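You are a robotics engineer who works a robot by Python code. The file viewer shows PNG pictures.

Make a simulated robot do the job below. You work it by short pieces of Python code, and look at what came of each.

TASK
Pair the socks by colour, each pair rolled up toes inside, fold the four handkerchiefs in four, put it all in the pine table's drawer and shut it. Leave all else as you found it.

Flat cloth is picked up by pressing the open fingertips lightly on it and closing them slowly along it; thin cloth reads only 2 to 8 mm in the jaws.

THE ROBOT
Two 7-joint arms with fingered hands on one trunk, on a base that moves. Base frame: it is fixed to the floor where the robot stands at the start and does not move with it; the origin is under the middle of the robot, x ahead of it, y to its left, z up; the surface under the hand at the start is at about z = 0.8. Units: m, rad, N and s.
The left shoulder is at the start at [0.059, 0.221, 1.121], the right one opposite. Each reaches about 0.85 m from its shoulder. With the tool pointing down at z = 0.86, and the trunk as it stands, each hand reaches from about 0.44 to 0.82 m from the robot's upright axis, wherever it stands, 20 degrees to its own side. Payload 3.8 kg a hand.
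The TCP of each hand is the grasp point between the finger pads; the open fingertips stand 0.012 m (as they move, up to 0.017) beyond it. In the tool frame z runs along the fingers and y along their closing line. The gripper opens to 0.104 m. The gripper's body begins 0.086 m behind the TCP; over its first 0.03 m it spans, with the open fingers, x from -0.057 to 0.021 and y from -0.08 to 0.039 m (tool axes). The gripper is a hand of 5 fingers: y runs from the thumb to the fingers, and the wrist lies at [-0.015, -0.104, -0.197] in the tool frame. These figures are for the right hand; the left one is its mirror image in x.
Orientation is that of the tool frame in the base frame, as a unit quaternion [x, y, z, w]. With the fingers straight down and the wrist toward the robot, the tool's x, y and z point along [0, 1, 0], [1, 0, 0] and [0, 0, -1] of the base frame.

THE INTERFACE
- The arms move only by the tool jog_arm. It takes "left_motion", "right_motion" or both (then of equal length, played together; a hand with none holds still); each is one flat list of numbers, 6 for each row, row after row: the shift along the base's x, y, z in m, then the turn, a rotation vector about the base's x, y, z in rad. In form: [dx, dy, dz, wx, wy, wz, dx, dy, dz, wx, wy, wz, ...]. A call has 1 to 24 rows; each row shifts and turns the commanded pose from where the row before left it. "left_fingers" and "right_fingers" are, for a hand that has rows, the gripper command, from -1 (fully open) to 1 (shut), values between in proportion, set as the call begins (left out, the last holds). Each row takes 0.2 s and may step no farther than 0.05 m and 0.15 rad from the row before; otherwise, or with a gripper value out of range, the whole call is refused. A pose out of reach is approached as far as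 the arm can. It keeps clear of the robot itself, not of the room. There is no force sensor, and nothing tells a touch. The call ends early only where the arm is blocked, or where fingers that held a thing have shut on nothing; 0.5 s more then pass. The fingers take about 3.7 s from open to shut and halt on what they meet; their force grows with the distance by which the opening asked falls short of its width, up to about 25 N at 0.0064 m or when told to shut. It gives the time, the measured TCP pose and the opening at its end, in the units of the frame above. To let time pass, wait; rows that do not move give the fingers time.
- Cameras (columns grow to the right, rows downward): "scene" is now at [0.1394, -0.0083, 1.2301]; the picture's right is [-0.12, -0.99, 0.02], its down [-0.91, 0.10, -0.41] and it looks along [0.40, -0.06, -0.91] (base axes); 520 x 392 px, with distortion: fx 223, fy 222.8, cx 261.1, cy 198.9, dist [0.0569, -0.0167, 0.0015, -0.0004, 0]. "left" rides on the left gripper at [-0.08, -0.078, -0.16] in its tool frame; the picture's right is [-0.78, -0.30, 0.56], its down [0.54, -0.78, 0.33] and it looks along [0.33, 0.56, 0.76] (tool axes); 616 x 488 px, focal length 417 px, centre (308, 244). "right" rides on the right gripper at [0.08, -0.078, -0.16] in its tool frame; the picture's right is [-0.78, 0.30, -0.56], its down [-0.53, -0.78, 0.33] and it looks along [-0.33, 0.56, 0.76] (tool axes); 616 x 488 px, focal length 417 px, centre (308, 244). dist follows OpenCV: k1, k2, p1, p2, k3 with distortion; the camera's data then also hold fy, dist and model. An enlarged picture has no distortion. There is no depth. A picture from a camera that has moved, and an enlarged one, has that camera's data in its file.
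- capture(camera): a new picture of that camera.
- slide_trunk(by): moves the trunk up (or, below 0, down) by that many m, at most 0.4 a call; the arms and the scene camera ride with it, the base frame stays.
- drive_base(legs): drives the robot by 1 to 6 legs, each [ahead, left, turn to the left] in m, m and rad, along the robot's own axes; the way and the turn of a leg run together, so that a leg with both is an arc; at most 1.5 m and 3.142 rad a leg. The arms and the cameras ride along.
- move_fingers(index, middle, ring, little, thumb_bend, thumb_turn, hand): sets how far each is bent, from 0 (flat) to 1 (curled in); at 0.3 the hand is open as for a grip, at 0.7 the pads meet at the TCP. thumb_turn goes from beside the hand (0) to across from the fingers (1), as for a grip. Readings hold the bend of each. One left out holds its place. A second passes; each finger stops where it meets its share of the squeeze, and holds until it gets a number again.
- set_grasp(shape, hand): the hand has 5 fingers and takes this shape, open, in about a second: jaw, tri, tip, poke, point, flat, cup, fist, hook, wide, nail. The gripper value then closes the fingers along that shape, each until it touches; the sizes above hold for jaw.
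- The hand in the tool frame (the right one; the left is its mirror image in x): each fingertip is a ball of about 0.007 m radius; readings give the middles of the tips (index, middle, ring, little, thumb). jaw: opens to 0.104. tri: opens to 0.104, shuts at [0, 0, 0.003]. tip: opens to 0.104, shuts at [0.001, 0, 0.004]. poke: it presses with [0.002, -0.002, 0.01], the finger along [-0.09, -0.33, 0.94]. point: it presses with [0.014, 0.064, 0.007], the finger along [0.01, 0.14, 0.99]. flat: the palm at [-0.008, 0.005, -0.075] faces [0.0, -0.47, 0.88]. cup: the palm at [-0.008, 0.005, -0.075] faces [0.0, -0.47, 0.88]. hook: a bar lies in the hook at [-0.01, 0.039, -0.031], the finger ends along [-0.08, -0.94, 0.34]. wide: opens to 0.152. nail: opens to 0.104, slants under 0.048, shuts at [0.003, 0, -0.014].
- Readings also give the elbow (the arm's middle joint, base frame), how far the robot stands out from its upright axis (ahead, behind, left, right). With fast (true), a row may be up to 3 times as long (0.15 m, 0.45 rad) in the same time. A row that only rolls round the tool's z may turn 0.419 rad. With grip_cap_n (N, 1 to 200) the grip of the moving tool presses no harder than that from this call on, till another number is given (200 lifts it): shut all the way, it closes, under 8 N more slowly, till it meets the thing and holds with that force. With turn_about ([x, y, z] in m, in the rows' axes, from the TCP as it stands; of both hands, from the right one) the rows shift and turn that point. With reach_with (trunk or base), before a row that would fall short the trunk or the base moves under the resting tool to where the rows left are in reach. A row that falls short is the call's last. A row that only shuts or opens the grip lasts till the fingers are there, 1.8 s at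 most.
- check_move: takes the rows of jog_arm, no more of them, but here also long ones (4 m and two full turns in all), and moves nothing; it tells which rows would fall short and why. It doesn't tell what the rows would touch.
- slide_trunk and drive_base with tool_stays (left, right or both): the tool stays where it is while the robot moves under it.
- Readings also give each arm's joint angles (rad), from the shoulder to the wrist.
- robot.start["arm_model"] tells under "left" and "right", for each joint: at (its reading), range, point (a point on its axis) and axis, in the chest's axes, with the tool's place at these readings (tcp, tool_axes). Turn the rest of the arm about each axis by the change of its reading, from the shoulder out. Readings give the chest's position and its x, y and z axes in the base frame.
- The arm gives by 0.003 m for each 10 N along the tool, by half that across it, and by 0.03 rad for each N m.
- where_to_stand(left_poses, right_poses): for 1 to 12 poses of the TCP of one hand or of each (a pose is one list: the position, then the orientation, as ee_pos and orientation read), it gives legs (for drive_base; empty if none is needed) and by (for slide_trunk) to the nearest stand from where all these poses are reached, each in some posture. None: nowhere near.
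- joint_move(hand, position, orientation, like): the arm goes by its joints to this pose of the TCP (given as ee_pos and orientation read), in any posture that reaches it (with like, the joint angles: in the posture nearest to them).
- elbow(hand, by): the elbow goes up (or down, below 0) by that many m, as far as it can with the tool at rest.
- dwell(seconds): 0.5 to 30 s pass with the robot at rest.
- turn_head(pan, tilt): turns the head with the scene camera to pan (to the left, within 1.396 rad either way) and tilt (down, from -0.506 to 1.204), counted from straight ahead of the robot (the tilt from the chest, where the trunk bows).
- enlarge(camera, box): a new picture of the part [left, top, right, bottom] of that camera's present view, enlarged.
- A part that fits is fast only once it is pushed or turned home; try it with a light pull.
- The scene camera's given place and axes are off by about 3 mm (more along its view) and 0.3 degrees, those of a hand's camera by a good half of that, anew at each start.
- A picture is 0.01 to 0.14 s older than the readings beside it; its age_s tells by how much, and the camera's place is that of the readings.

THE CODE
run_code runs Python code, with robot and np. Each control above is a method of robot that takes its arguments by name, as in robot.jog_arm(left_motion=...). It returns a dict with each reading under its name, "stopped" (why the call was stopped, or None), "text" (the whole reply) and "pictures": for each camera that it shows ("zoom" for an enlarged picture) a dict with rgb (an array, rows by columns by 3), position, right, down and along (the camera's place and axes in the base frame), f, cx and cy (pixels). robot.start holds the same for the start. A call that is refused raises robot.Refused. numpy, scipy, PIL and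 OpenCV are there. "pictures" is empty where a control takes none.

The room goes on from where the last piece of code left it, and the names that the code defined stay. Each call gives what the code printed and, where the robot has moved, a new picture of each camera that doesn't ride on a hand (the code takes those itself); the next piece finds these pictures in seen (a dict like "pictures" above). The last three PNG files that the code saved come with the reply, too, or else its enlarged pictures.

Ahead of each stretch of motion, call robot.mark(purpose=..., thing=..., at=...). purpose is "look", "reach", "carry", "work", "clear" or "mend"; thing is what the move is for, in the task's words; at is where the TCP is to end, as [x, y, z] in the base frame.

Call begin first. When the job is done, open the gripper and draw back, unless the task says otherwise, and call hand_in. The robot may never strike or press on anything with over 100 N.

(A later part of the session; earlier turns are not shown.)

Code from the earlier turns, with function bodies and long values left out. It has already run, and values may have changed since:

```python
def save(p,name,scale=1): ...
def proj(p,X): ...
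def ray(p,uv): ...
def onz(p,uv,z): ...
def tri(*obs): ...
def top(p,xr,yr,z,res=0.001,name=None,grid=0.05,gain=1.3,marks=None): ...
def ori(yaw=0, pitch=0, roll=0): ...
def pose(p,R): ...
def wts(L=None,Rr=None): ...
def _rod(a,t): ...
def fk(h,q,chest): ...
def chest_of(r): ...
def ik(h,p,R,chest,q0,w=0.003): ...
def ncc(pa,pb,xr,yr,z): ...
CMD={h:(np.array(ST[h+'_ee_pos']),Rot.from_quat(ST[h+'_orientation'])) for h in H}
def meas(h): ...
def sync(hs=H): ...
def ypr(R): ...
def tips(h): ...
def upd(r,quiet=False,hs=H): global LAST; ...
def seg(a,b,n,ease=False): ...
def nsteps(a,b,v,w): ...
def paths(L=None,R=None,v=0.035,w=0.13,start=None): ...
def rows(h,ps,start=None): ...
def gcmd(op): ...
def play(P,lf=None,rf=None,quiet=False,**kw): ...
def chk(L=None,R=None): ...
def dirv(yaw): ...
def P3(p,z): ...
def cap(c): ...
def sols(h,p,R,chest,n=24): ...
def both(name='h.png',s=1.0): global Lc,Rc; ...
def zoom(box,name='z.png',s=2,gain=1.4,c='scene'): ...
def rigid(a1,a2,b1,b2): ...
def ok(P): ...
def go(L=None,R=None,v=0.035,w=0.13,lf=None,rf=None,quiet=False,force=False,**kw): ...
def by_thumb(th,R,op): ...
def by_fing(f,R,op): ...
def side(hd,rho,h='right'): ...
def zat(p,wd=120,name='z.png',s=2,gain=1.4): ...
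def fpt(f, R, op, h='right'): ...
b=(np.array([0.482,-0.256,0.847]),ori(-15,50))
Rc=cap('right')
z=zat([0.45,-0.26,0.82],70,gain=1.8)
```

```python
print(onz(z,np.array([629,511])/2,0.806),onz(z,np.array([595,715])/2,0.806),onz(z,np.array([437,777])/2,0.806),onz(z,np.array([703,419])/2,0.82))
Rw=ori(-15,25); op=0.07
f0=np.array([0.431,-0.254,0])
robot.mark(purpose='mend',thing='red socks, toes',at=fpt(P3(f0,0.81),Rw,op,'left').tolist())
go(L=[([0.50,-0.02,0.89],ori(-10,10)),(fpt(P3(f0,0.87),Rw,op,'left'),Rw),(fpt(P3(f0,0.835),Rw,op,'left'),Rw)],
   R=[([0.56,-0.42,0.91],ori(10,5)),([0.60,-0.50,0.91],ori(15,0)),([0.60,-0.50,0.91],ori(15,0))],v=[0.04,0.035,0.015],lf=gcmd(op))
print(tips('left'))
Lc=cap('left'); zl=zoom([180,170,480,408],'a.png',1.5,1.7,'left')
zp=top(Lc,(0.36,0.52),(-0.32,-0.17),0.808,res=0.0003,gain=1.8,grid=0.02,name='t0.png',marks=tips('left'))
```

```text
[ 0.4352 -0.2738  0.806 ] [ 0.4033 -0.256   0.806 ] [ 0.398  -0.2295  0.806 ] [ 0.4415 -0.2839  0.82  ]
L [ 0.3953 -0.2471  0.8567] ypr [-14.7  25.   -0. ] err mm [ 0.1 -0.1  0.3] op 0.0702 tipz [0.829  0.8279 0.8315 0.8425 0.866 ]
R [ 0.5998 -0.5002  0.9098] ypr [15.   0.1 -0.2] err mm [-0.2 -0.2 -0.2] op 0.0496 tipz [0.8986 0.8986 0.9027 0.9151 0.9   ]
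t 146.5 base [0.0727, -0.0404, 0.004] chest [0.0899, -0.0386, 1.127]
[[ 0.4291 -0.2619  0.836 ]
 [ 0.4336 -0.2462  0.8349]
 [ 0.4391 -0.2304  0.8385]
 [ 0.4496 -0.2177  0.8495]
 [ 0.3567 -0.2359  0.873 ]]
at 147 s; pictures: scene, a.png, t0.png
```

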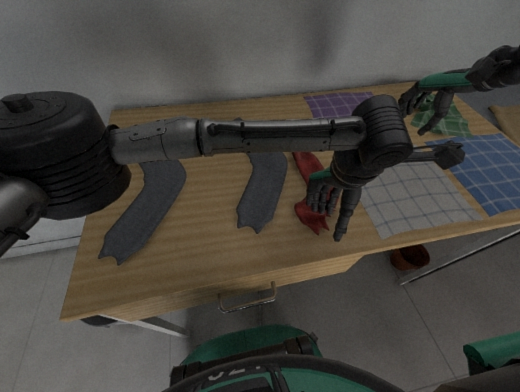

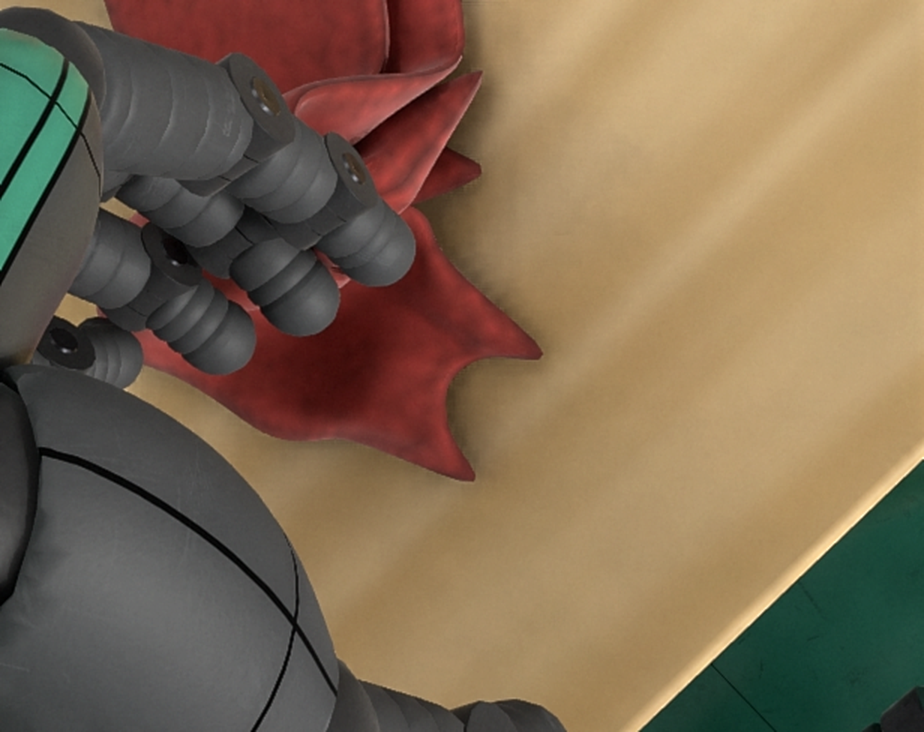

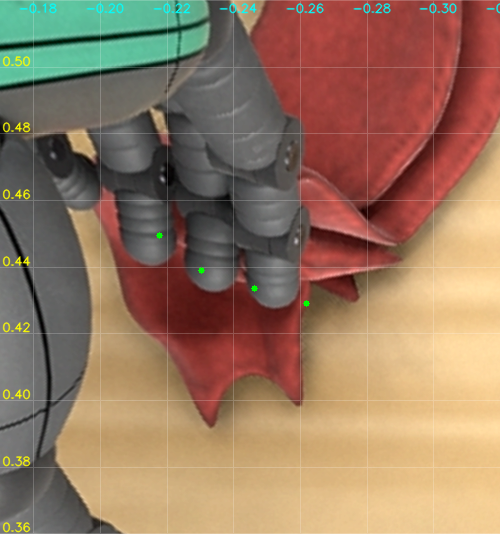

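```python
Rw=ori(-8,9); op=0.09
f0=np.array([0.433,-0.2575,0]); f1=np.array([0.39,-0.215,0])
go(L=[(fpt([0.425,-0.2565,0.828],Rw,op,'left'),Rw),(fpt([0.428,-0.257,0.815],Rw,op,'left'),Rw),(fpt(P3(f0,0.8085),Rw,op,'left'),Rw)],v=0.004,lf=gcmd(op))
print(tips('left'))
zl=zoom([180,130,480,368],'b.png',1.3,1.7,'left')
```

```text
L [ 0.3822 -0.2531  0.8219] ypr [-8.   8.9  0.3] err mm [-0.2 -0.2  1.3] op 0.0899 tipz [0.8028 0.8031 0.8066 0.8227 0.8202]
t 149.7 base [0.0727, -0.0404, 0.004] chest [0.0898, -0.0387, 1.1266]
[[ 0.4321 -0.2662  0.8098]
 [ 0.4333 -0.2498  0.8101]
 [ 0.4381 -0.2339  0.8136]
 [ 0.44   -0.2186  0.8297]
 [ 0.3302 -0.245   0.8272]]
at 150 s; pictures: scene, b.png
```

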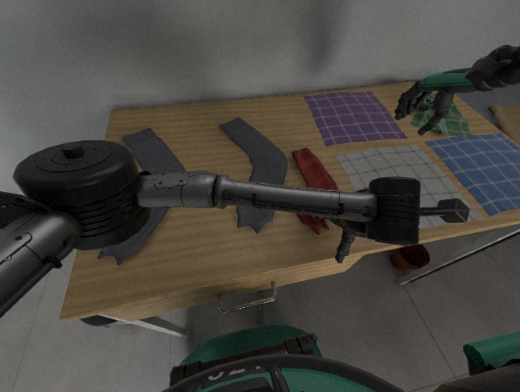

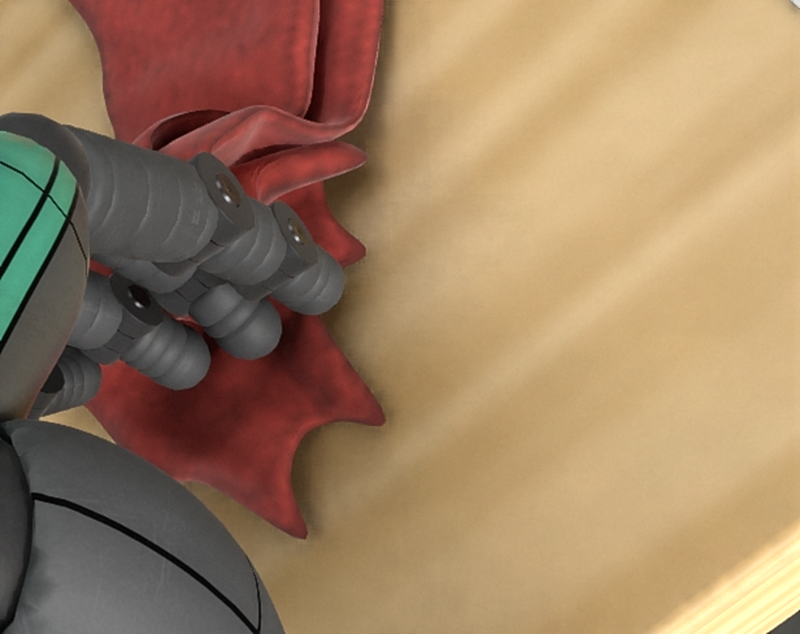

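```python
Rw2=ori(-20,9)
go(L=[(fpt(P3(f0+[0.001,0.002,0],0.8078),Rw,op,'left'),Rw),(fpt(P3(f1,0.8078),Rw2,op,'left'),Rw2)],v=[0.004,0.007])
zl=zoom([150,60,500,337],'b.png',1.3,1.7,'left')
go(L=[(fpt(P3(f1,0.83),Rw2,op,'left'),Rw2),([0.41,-0.21,0.88],ori(-32,3))],v=[0.015,0.025],lf=gcmd(0.045))
Lc=cap('left'); save(Lc,'l.png',1.5)
zp=top(Lc,(0.33,0.58),(-0.33,-0.14),0.808,res=0.0003,gain=1.8,grid=0.02,name='t0.png')
```

```text
L [ 0.3416 -0.2008  0.8217] ypr [-19.7   8.7  -0. ] err mm [ 0.1 -0.8  1.8] op 0.0902 tipz [0.8028 0.8031 0.8064 0.8224 0.8198]
t 152.2 base [0.0727, -0.0404, 0.004] chest [0.09, -0.0386, 1.1267]
L [ 0.4099 -0.2107  0.8807] ypr [-31.9   3.1   0. ] err mm [-0.1 -0.7  0.7] op 0.0441 tipz [0.8679 0.8674 0.8716 0.8836 0.8723]
t 153.9 base [0.0728, -0.0404, 0.004] chest [0.0903, -0.0387, 1.1266]
at 154 s; pictures: scene, b.png, l.png, t0.png
```

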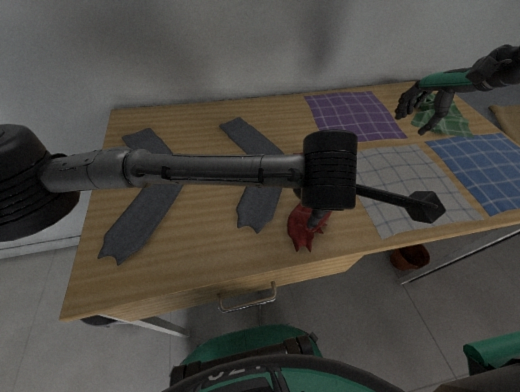

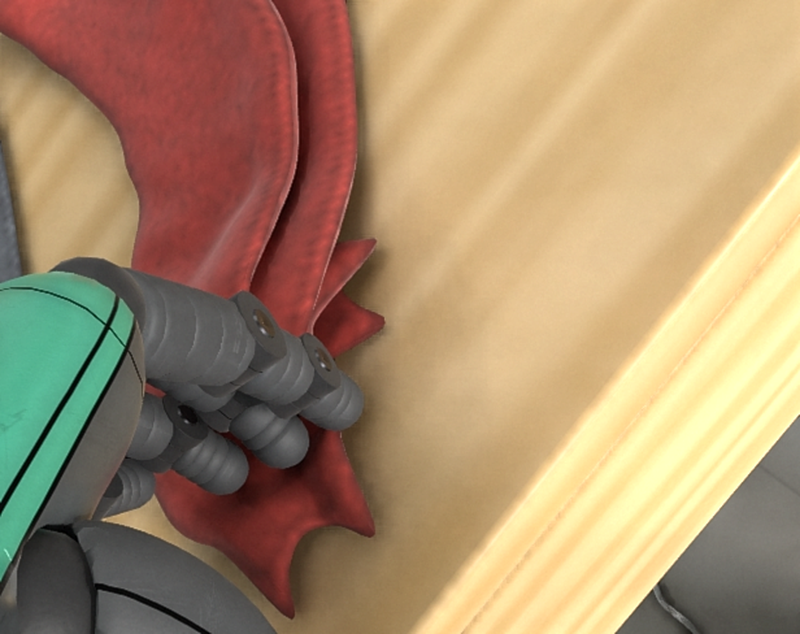

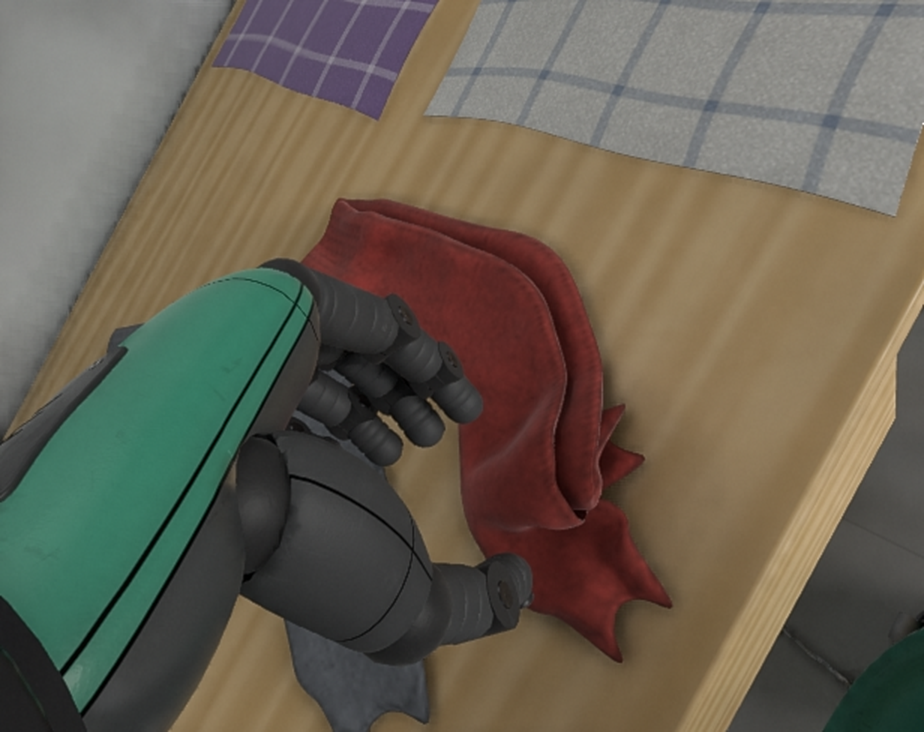

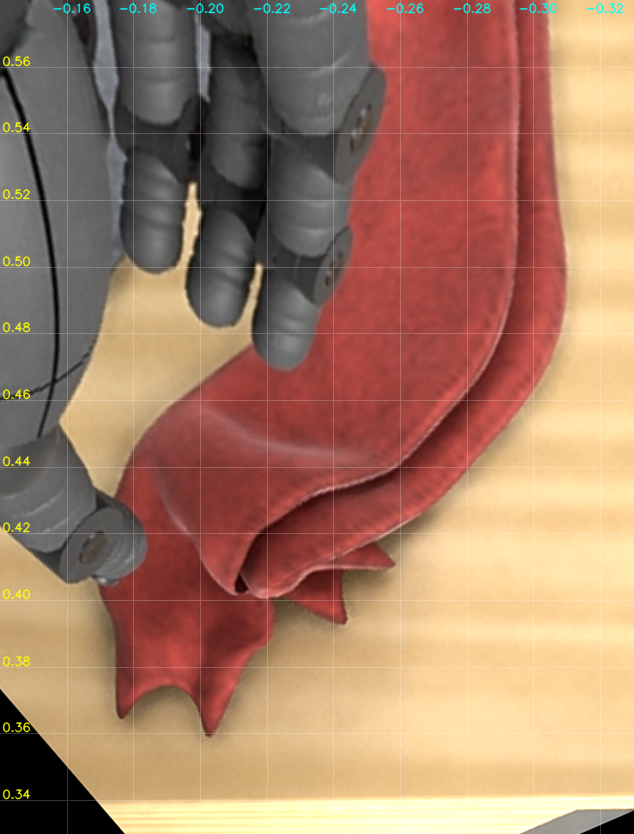

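```python
Rw=ori(5,9); op=0.07
zp=top(Lc,(0.5,0.7),(-0.33,-0.2),0.808,res=0.0003,gain=1.8,grid=0.02,name='t0.png')
f0=np.array([0.622,-0.256,0]); f1=np.array([0.73,-0.25,0])
robot.mark(purpose='mend',thing='red socks',at=fpt(P3(f1,0.81),Rw,op).tolist())
go(L=[([0.45,-0.02,0.89],ori(-20,0)),([0.47,0.06,0.89],ori(-20,0)),([0.47,0.06,0.89],ori(-20,0))],
   R=[([0.60,-0.42,0.90],ori(10,5)),(fpt(P3(f0,0.87),Rw,op),Rw),(fpt(P3(f0,0.832),Rw,op),Rw)],v=[0.04,0.035,0.015],rf=gcmd(op))
Rc=cap('right')
zp=top(Rc,(0.5,0.7),(-0.33,-0.2),0.808,res=0.0003,gain=1.8,grid=0.02,name='t0.png',marks=tips('right'))
```

```text
L [0.4697 0.0597 0.89  ] ypr [-20.    0.2   0.1] err mm [-0.3 -0.3  0. ] op 0.0441 tipz [0.8787 0.8782 0.8825 0.8947 0.88  ]
R [ 0.5815 -0.2566  0.8427] ypr [ 5.1  9.2 -0.3] err mm [0.4 0.5 0.2] op 0.0696 tipz [0.8254 0.8245 0.8295 0.8409 0.8391]
t 157.4 base [0.0727, -0.0404, 0.004] chest [0.09, -0.0385, 1.1272]
at 157 s; pictures: scene, t0.png
```

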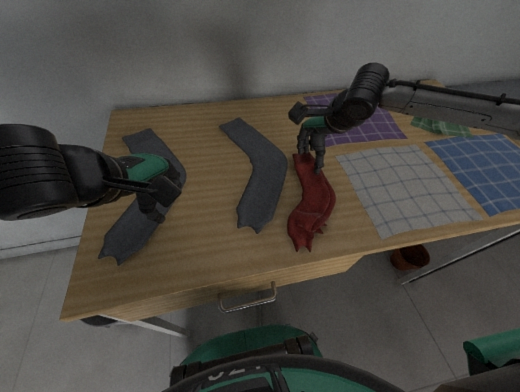

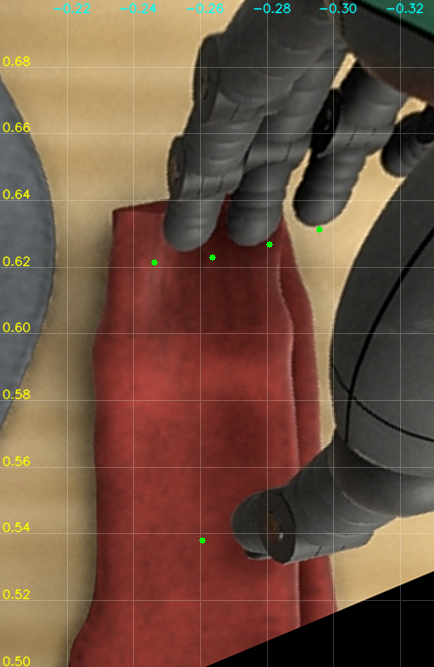

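```python
f0=np.array([0.62,-0.254,0]); f1=np.array([0.725,-0.258,0])
go(R=[(fpt(P3(f0,0.8115),Rw,op),Rw)],v=0.007)
go(R=[(fpt(P3(f1,0.8122),Rw,op),Rw)],v=0.012)
z=zat([0.57,-0.26,0.81],170)
```

```text
R [ 0.5791 -0.2546  0.8228] ypr [ 5.1  9.  -0.3] err mm [0.  0.5 0.8] op 0.0699 tipz [0.8056 0.8047 0.8097 0.8212 0.8191]
t 158.6 base [0.0728, -0.0404, 0.004] chest [0.0899, -0.0384, 1.1272]
R [ 0.6846 -0.2584  0.8228] ypr [ 5.1  8.9 -0.4] err mm [0.5 0.7 0.1] op 0.0679 tipz [0.807  0.8061 0.8098 0.8213 0.819 ]
t 161.5 base [0.0727, -0.0404, 0.004] chest [0.0898, -0.0384, 1.1275]
at 162 s; pictures: scene, z.png
```

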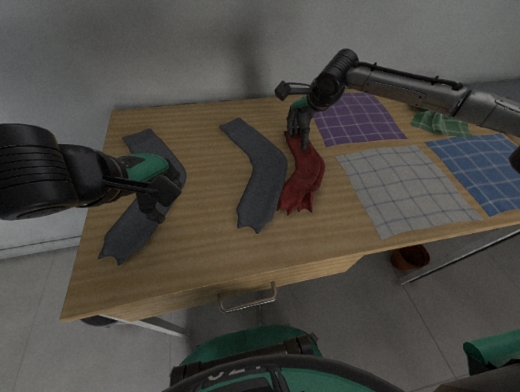

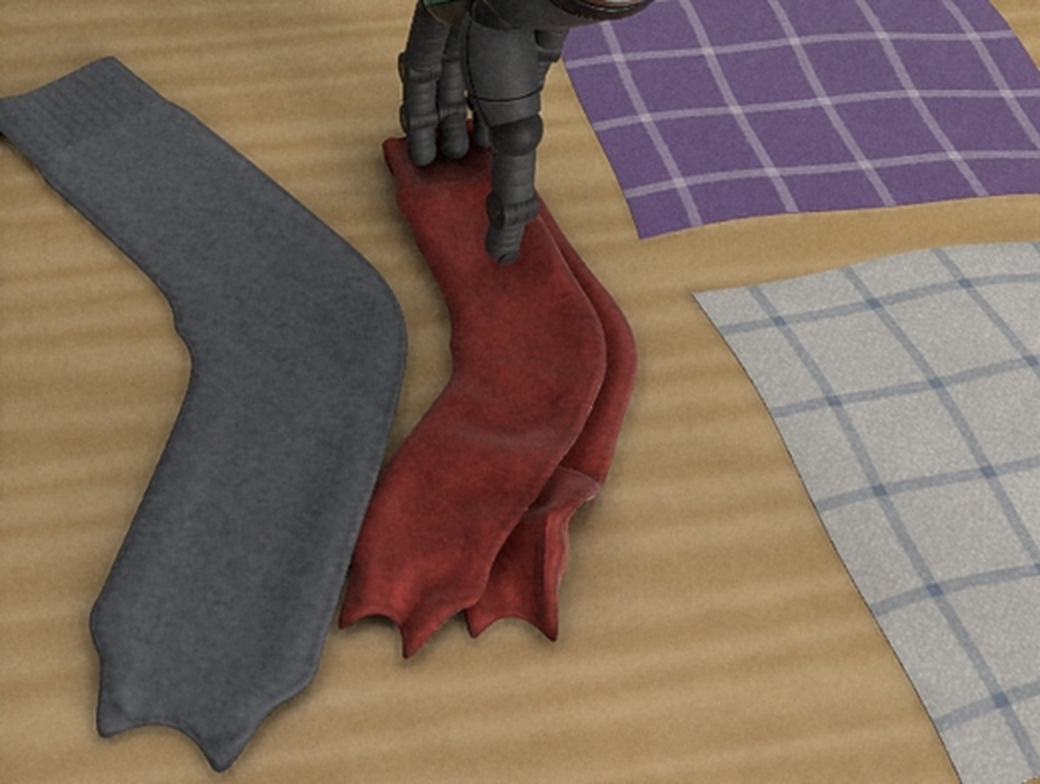

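```python
zp=top(z,(0.42,0.76),(-0.35,-0.12),0.806,res=0.0004,gain=1.8,grid=0.02,name='t0.png')
```

```text
at 162 s; pictures: t0.png
```

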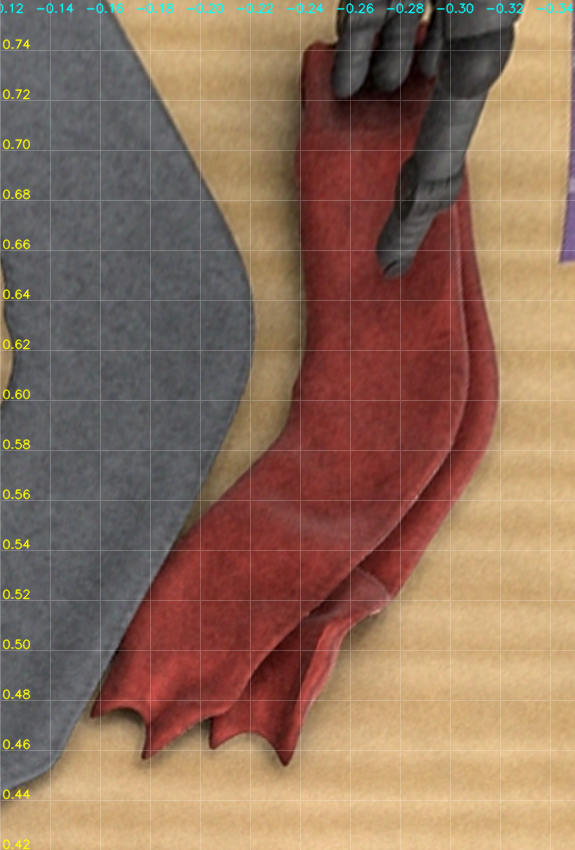

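```python
robot.mark(purpose='mend',thing='red socks',at=[0.50,-0.26,1.10])
R0_=ori(5,0)
a=(fpt(P3(f1,0.8118),R0_,0.046),R0_)
play({'right':seg(CMD['right'],a,4)},rf=gcmd(0.046))
b=(np.array([a[0][0]+0.005,a[0][1],0.8155]),R0_)
play({'right':seg(CMD['right'],b,8)+[b]*2},rf=1)
zr=zoom([130,200,430,438],'b.png',1.2,1.6,'right')
go(R=[([0.70,-0.26,0.84],ori(5,0)),([0.64,-0.265,0.96],ori(10,0)),([0.57,-0.27,1.06],ori(15,0)),([0.52,-0.275,1.11],ori(20,0))],v=[0.008,0.025,0.025,0.018])
Rc=cap('right'); save(Rc,'r.png',1.2)
z=zat([0.52,-0.27,0.92],240)
```

```text
R [ 0.6942 -0.2577  0.8157] ypr [ 5.1  0.  -0.3] err mm [-0.7  0.4 -0.1] op 0.0345 tipz [0.8063 0.8059 0.8094 0.8203 0.8092]
t 162.8 base [0.0727, -0.0404, 0.004] chest [0.0899, -0.0384, 1.1269]
R [ 0.6999 -0.2572  0.8169] ypr [ 5.1 -0.1 -0.2] err mm [0.  0.9 1.4] op 0.0032 tipz [0.8054 0.8068 0.81   0.8221 0.8102]
t 165.6 base [0.0728, -0.0404, 0.004] chest [0.0897, -0.0383, 1.1269]
R [ 0.5198 -0.2748  1.1105] ypr [20.  -0.1 -0.5] err mm [-0.2  0.2  0.5] op 0.0 tipz [1.0981 1.0992 1.1037 1.1164 1.1048]
t 170.4 base [0.0727, -0.0404, 0.004] chest [0.0899, -0.0385, 1.1274]
at 171 s; pictures: scene, b.png, r.png, z.png
```

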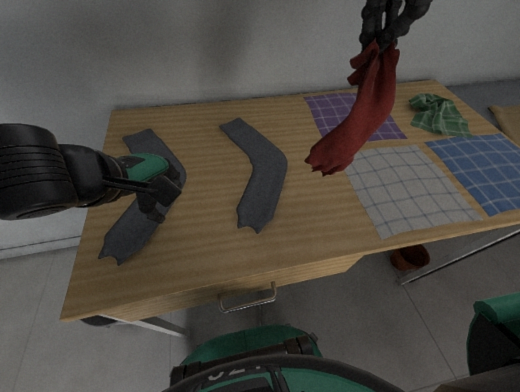

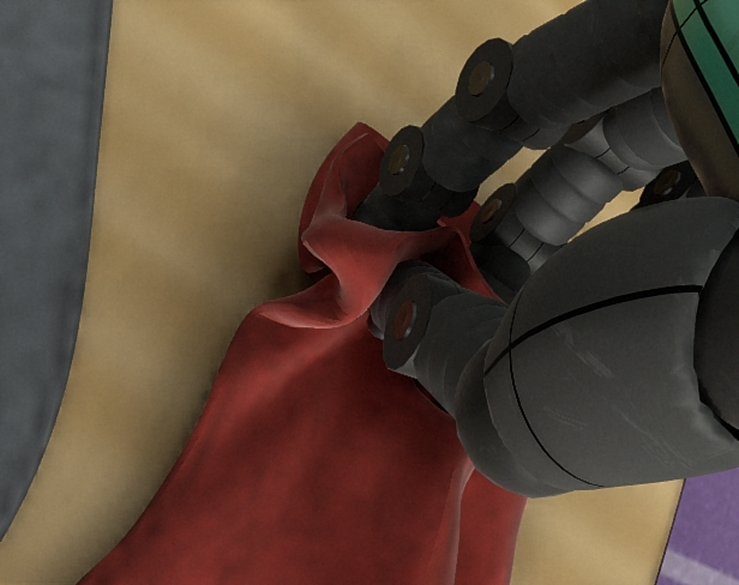

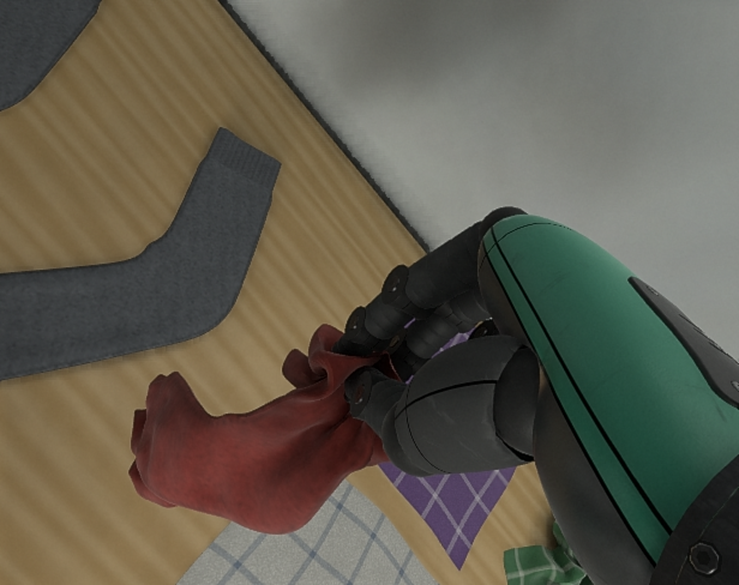

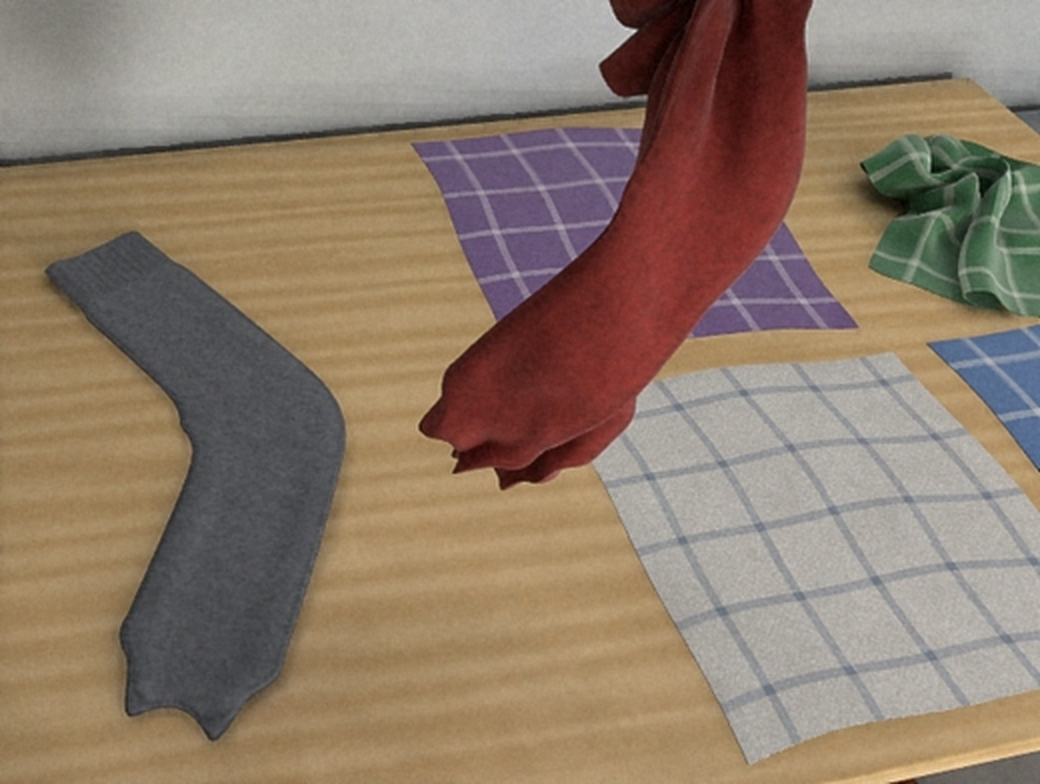

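```python
print(tri((Rc,np.array([163,375])/1.2),(z,np.array([420,428])/2)))
print(tri((Rc,np.array([135,412])/1.2),(z,np.array([455,472])/2)))
print(tri((Rc,np.array([130,470])/1.2),(z,np.array([502,488])/2)))
zr=zoom([80,280,340,486],'a.png',1.3,1.9,'right')
```

```text
(array([ 0.5358, -0.2254,  0.888 ]), [0.001561080105715162, 0.0015610801057151069])
(array([ 0.5052, -0.2332,  0.8879]), [0.0017669557755749074, 0.0017669557755749636])
(array([ 0.4827, -0.2546,  0.8936]), [0.005431187727798452, 0.005431187727798396])
at 173 s; pictures: a.png
```

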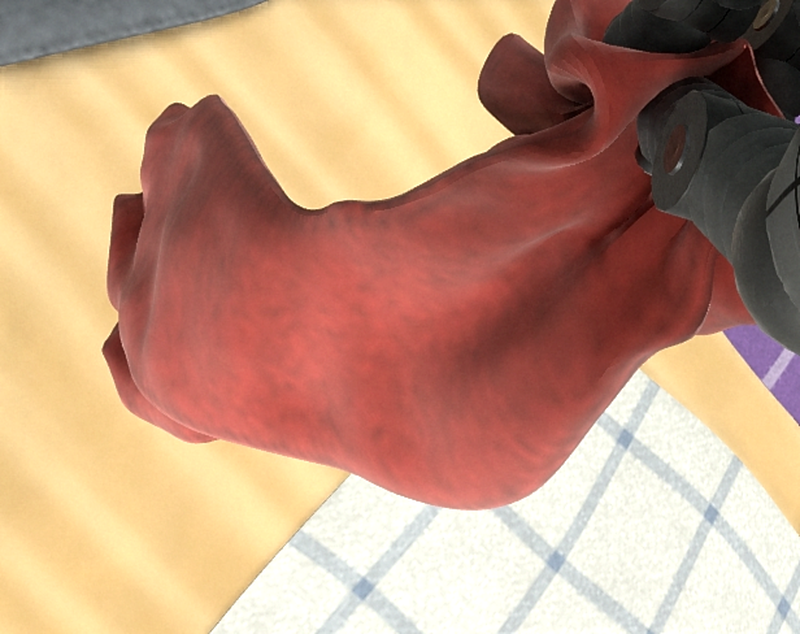

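```python
go(R=[([0.495,-0.272,1.06],ori(35,0)),([0.50,-0.275,1.035],ori(35,0)),([0.545,-0.285,1.015],ori(35,0)),([0.60,-0.29,0.975],ori(32,0))],v=[0.02,0.01,0.012,0.015])
z=zat([0.55,-0.27,0.87],180)
Rc=cap('right'); save(Rc,'r.png',1.2)
```

```text
R [ 0.6005 -0.2892  0.9756] ypr [32.1  0.1 -0.5] err mm [0.5 0.8 0.6] op 0.0 tipz [0.9632 0.9643 0.9688 0.9814 0.9699]
t 176.7 base [0.0728, -0.0404, 0.004] chest [0.0907, -0.0385, 1.1257]
at 177 s; pictures: scene, z.png, r.png
```

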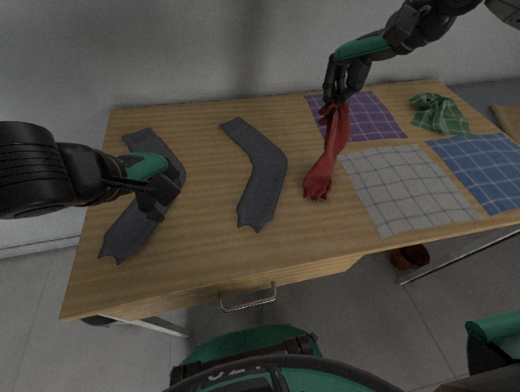

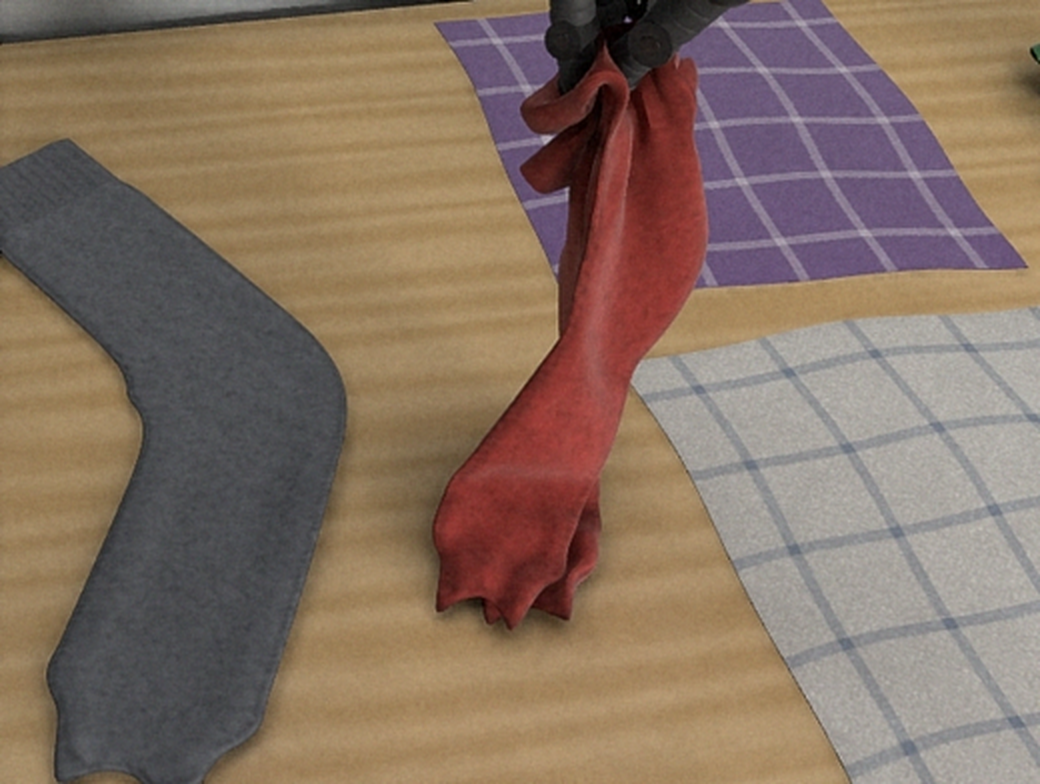

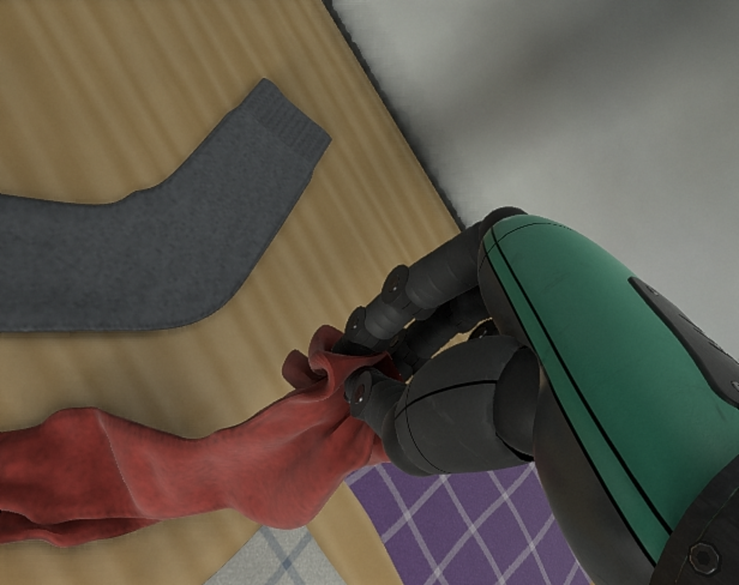

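```python
go(R=[([0.655,-0.283,0.925],ori(30,-5)),([0.705,-0.262,0.868],ori(26,-15)),([0.735,-0.248,0.832],ori(24,-25))],v=0.015)
robot.mark(purpose='clear',thing='red socks',at=[0.55,-0.26,0.88])
play({'right':[CMD['right']]*4},rf=gcmd(0.025))
go(R=[([0.73,-0.25,0.87],ori(20,-15)),([0.62,-0.26,0.895],ori(0,-5)),([0.535,-0.258,0.875],ori(-15,0))],v=[0.02,0.035,0.03],rf=gcmd(0.042))
Rc=cap('right'); save(Rc,'r.png',1.2)
z=zat([0.58,-0.27,0.81],170)
zp=top(Rc,(0.44,0.66),(-0.34,-0.18),0.807,res=0.0003,gain=1.8,grid=0.02,name='t0.png',marks=tips('right'))
```

```text
R [ 0.735  -0.2476  0.8329] ypr [ 23.9 -24.8  -0.1] err mm [0.  0.4 0.9] op 0.0 tipz [0.8249 0.825  0.8269 0.8386 0.8275]
t 180.4 base [0.0728, -0.0404, 0.004] chest [0.0902, -0.0387, 1.1267]
R [ 0.7348 -0.2476  0.833 ] ypr [ 23.9 -24.7  -0.2] err mm [-0.2  0.4  1. ] op 0.0255 tipz [0.8302 0.8307 0.8336 0.846  0.8148]
t 182.0 base [0.0727, -0.0404, 0.004] chest [0.0901, -0.0386, 1.1267]
R [ 0.5345 -0.2569  0.8764] ypr [-15.    0.1  -0.1] err mm [-0.5  1.1  1.4] op 0.0403 tipz [0.8648 0.8651 0.8697 0.8814 0.8661]
t 184.4 base [0.0727, -0.0404, 0.004] chest [0.0899, -0.0385, 1.1274]
at 184 s; pictures: scene, r.png, z.png, t0.png
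```

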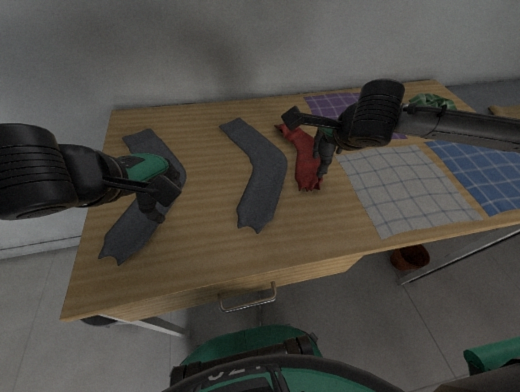

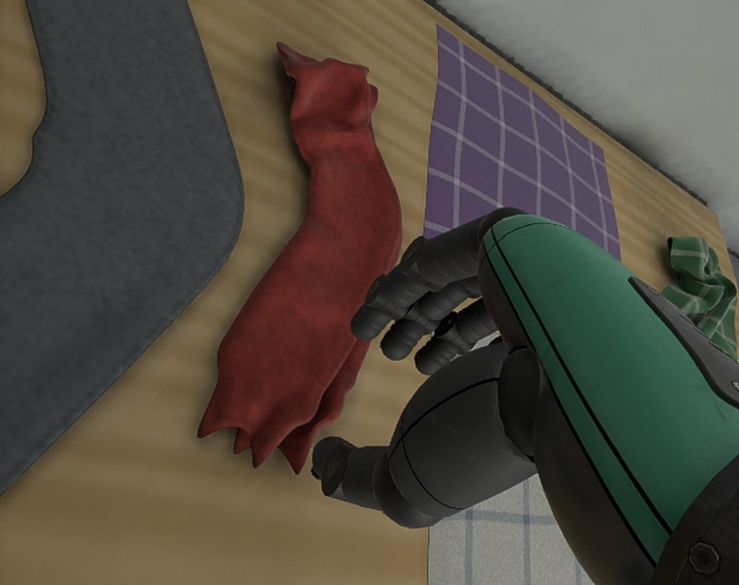

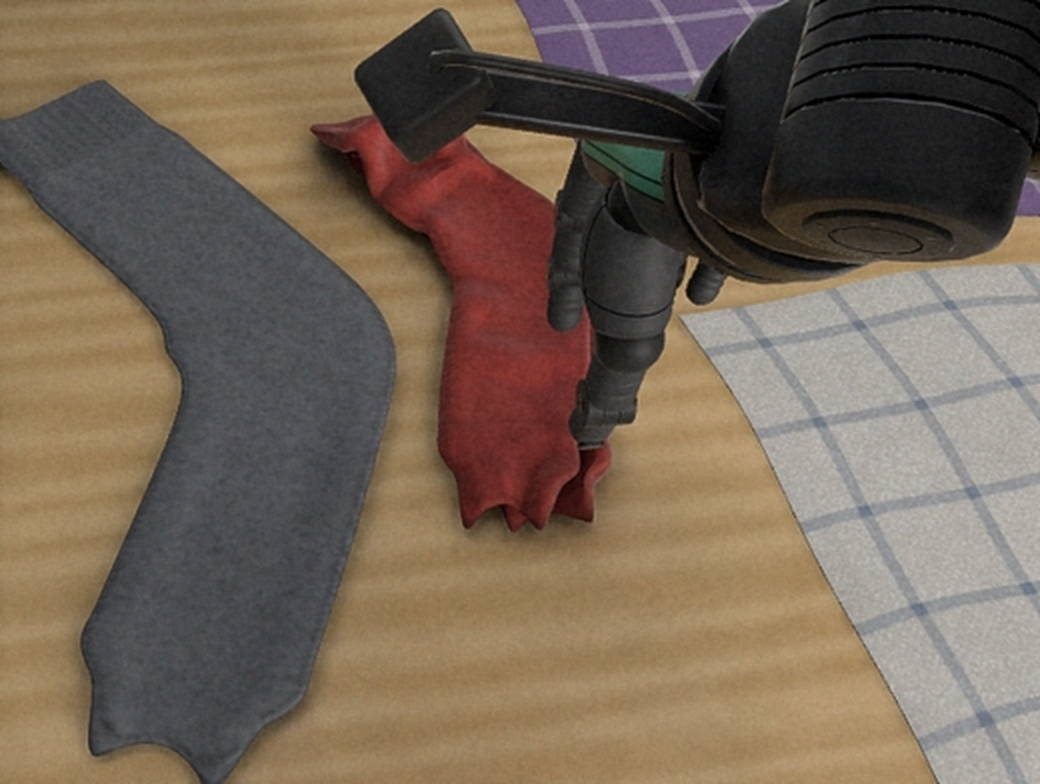

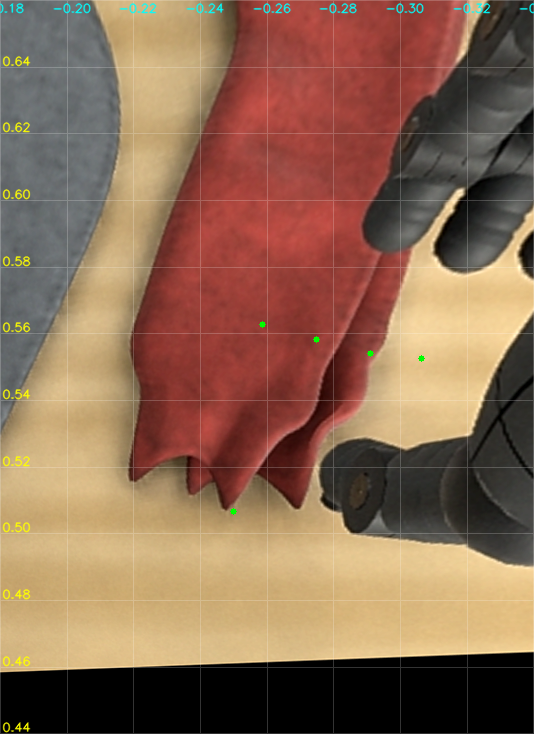

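```python
hd=-17; op=0.04; Rg=ori(hd,-1)
pa=by_thumb([0.537,-0.251,0.8105],Rg,op); print(pa)
robot.mark(purpose='reach',thing='red socks, toes',at=pa.tolist())
go(R=[(pa+[0,0,0.022],Rg),(pa,Rg)],v=[0.02,0.007])
```

```text
[ 0.5628 -0.2589  0.814 ]
R [ 0.5627 -0.2578  0.8158] ypr [-17.   -0.9  -0.3] err mm [-0.1  1.1  1.8] op 0.0406 tipz [0.8046 0.805  0.8097 0.8215 0.805 ]
t 186.2 base [0.0728, -0.0404, 0.004] chest [0.0894, -0.0383, 1.1275]
at 186 s; pictures: scene
```

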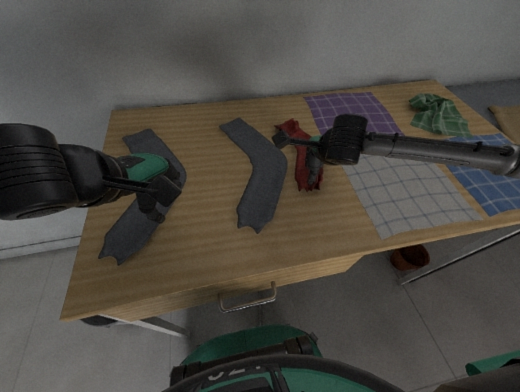

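```python
b=(pa+0.014*dirv(hd)+[0,0,0.0005],ori(hd,0))
play({'right':seg(CMD['right'],b,7)+[b]*3},rf=1)
zr=zoom([130,200,430,438],'b.png',1.2,1.6,'right')
robot.mark(purpose='work',thing='red socks, roll',at=[0.52,-0.27,1.07])
go(R=[([0.585,-0.265,0.84],ori(hd,0)),([0.63,-0.272,0.93],ori(-8,-5))],v=[0.008,0.02])
zr=zoom([100,200,460,485],'a.png',1.4,1.6,'right')
z=zat([0.64,-0.27,0.87],140)
```

```text
R [ 0.5757 -0.2619  0.8169] ypr [-17.    0.1  -0.5] err mm [-0.5  1.1  2.4] op 0.0 tipz [0.8047 0.8067 0.8087 0.8226 0.8044]
t 188.8 base [0.0727, -0.0404, 0.004] chest [0.0894, -0.0382, 1.1274]
R [ 0.6299 -0.2716  0.9297] ypr [-8.1 -5.  -0.2] err mm [-0.1  0.4 -0.3] op 0.0 tipz [0.9182 0.9196 0.9213 0.9353 0.9176]
t 192.1 base [0.0727, -0.0404, 0.004] chest [0.09, -0.0386, 1.1267]
at 192 s; pictures: scene, b.png, a.png, z.png
```

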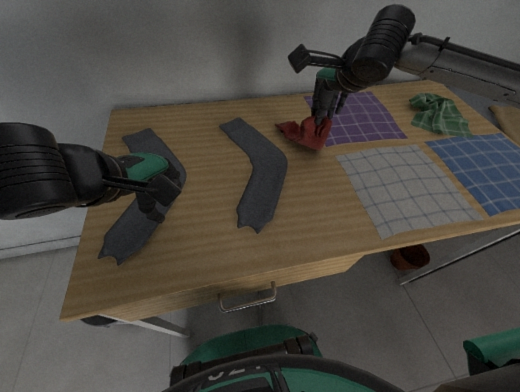

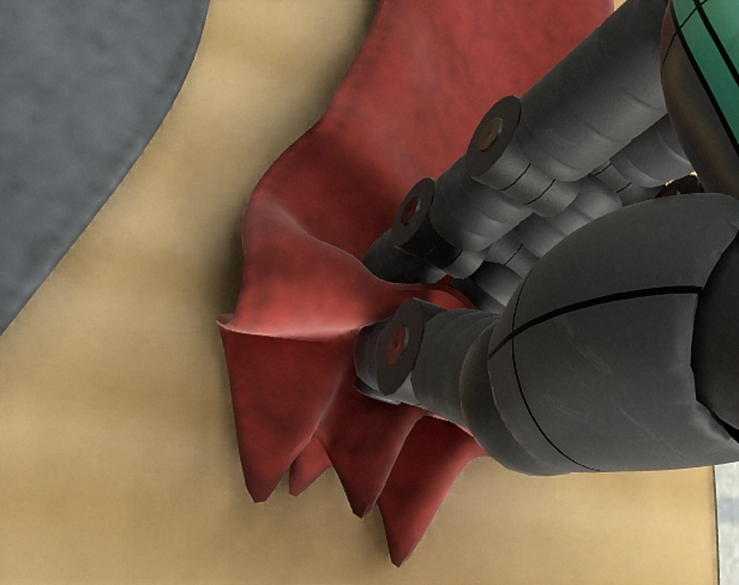

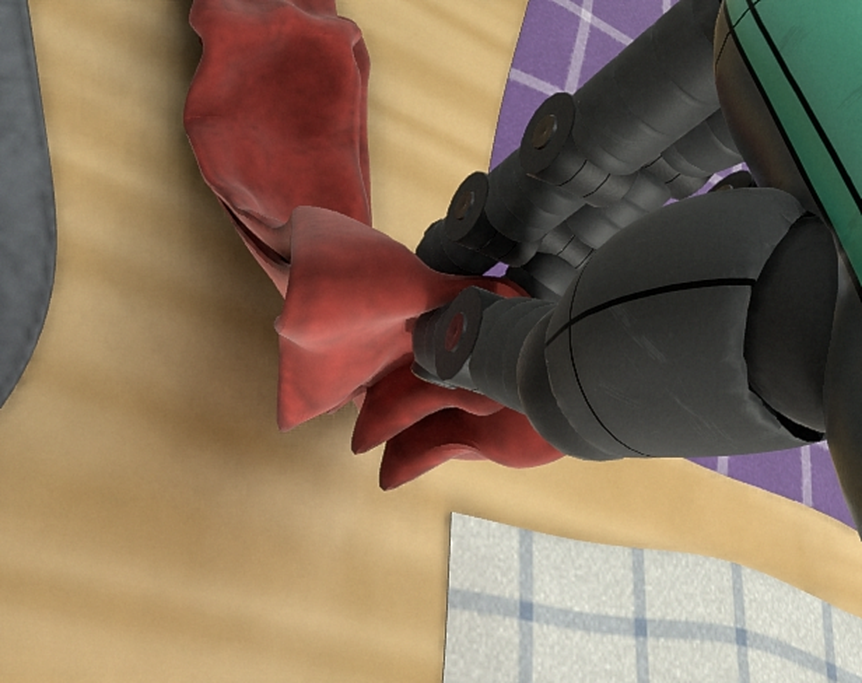

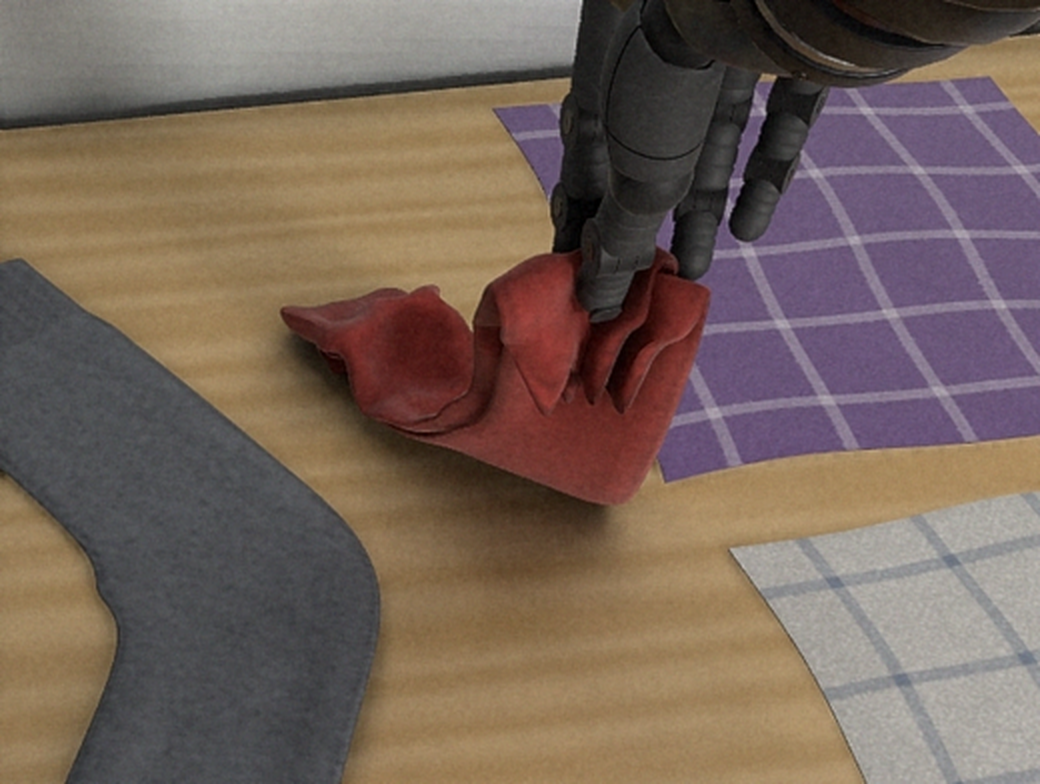

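```python
go(R=[([0.66,-0.272,1.02],ori(0,-5)),([0.63,-0.275,1.09],ori(5,-5)),([0.50,-0.28,1.09],ori(5,0))],v=[0.025,0.02,0.02])
Rc=cap('right'); save(Rc,'r.png',1.2)
z=zat([0.50,-0.27,0.93],240)
```

```text
R [ 0.4996 -0.2797  1.0897] ypr [ 4.9  0.1 -0.4] err mm [-0.4  0.3 -0.3] op 0.0 tipz [1.0776 1.0793 1.0814 1.0953 1.0783]
t 195.9 base [0.0727, -0.0404, 0.004] chest [0.0901, -0.0386, 1.1277]
at 196 s; pictures: scene, r.png, z.png
```

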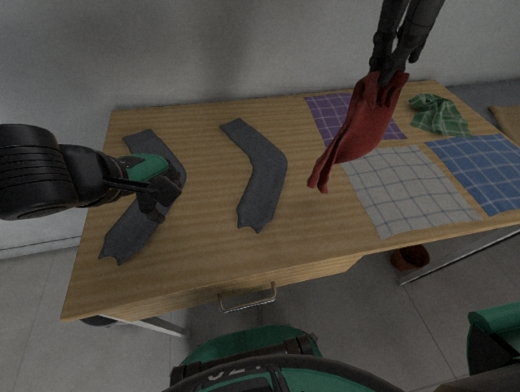

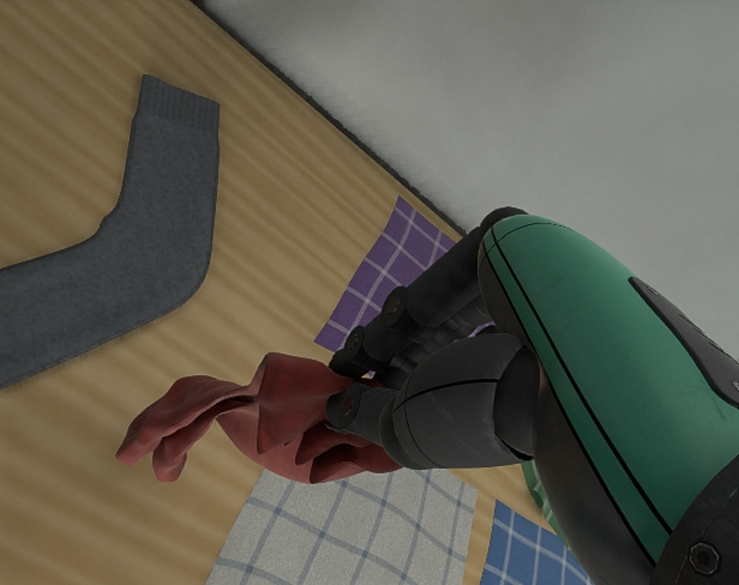

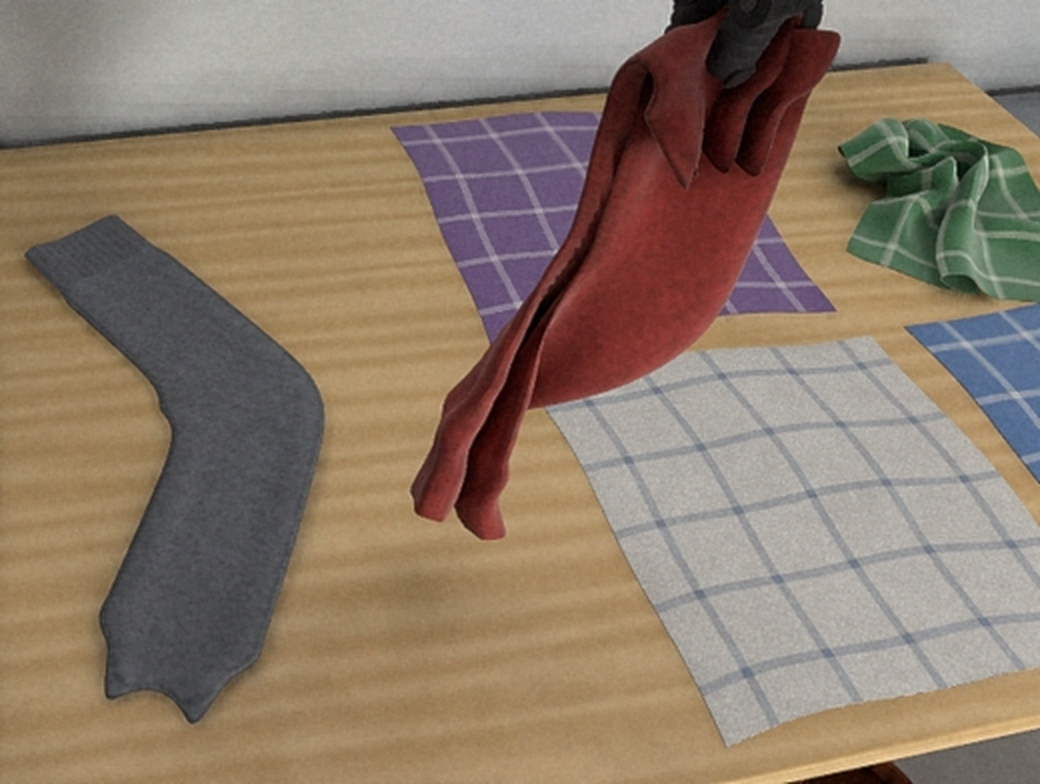

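```python
print(tri((Rc,np.array([122,462])/1.2),(z,np.array([428,518])/2)),tri((Rc,np.array([165,480])/1.2),(z,np.array([490,538])/2)))
go(R=[([0.47,-0.285,1.07],ori(-20,5)),([0.475,-0.283,1.04],ori(-20,5)),([0.515,-0.278,1.015],ori(-15,3))],v=[0.012,0.01,0.01],w=0.08)
Rc=cap('right'); save(Rc,'r.png',1.2)
z=zat([0.50,-0.27,0.88],200)
```

```text
(array([ 0.4725, -0.2367,  0.8725]), [0.011768723214189217, 0.011768723214189255]) (array([ 0.4786, -0.2762,  0.8407]), [0.008139109971354355, 0.008139109971354195])
R [ 0.5147 -0.2778  1.0155] ypr [-15.1   3.3  -0.2] err mm [-0.3  0.2  0.5] op 0.0 tipz [1.0031 1.0048 1.0071 1.0208 1.0053]
t 201.8 base [0.0728, -0.0404, 0.004] chest [0.0902, -0.0386, 1.1269]
at 202 s; pictures: scene, r.png, z.png
```

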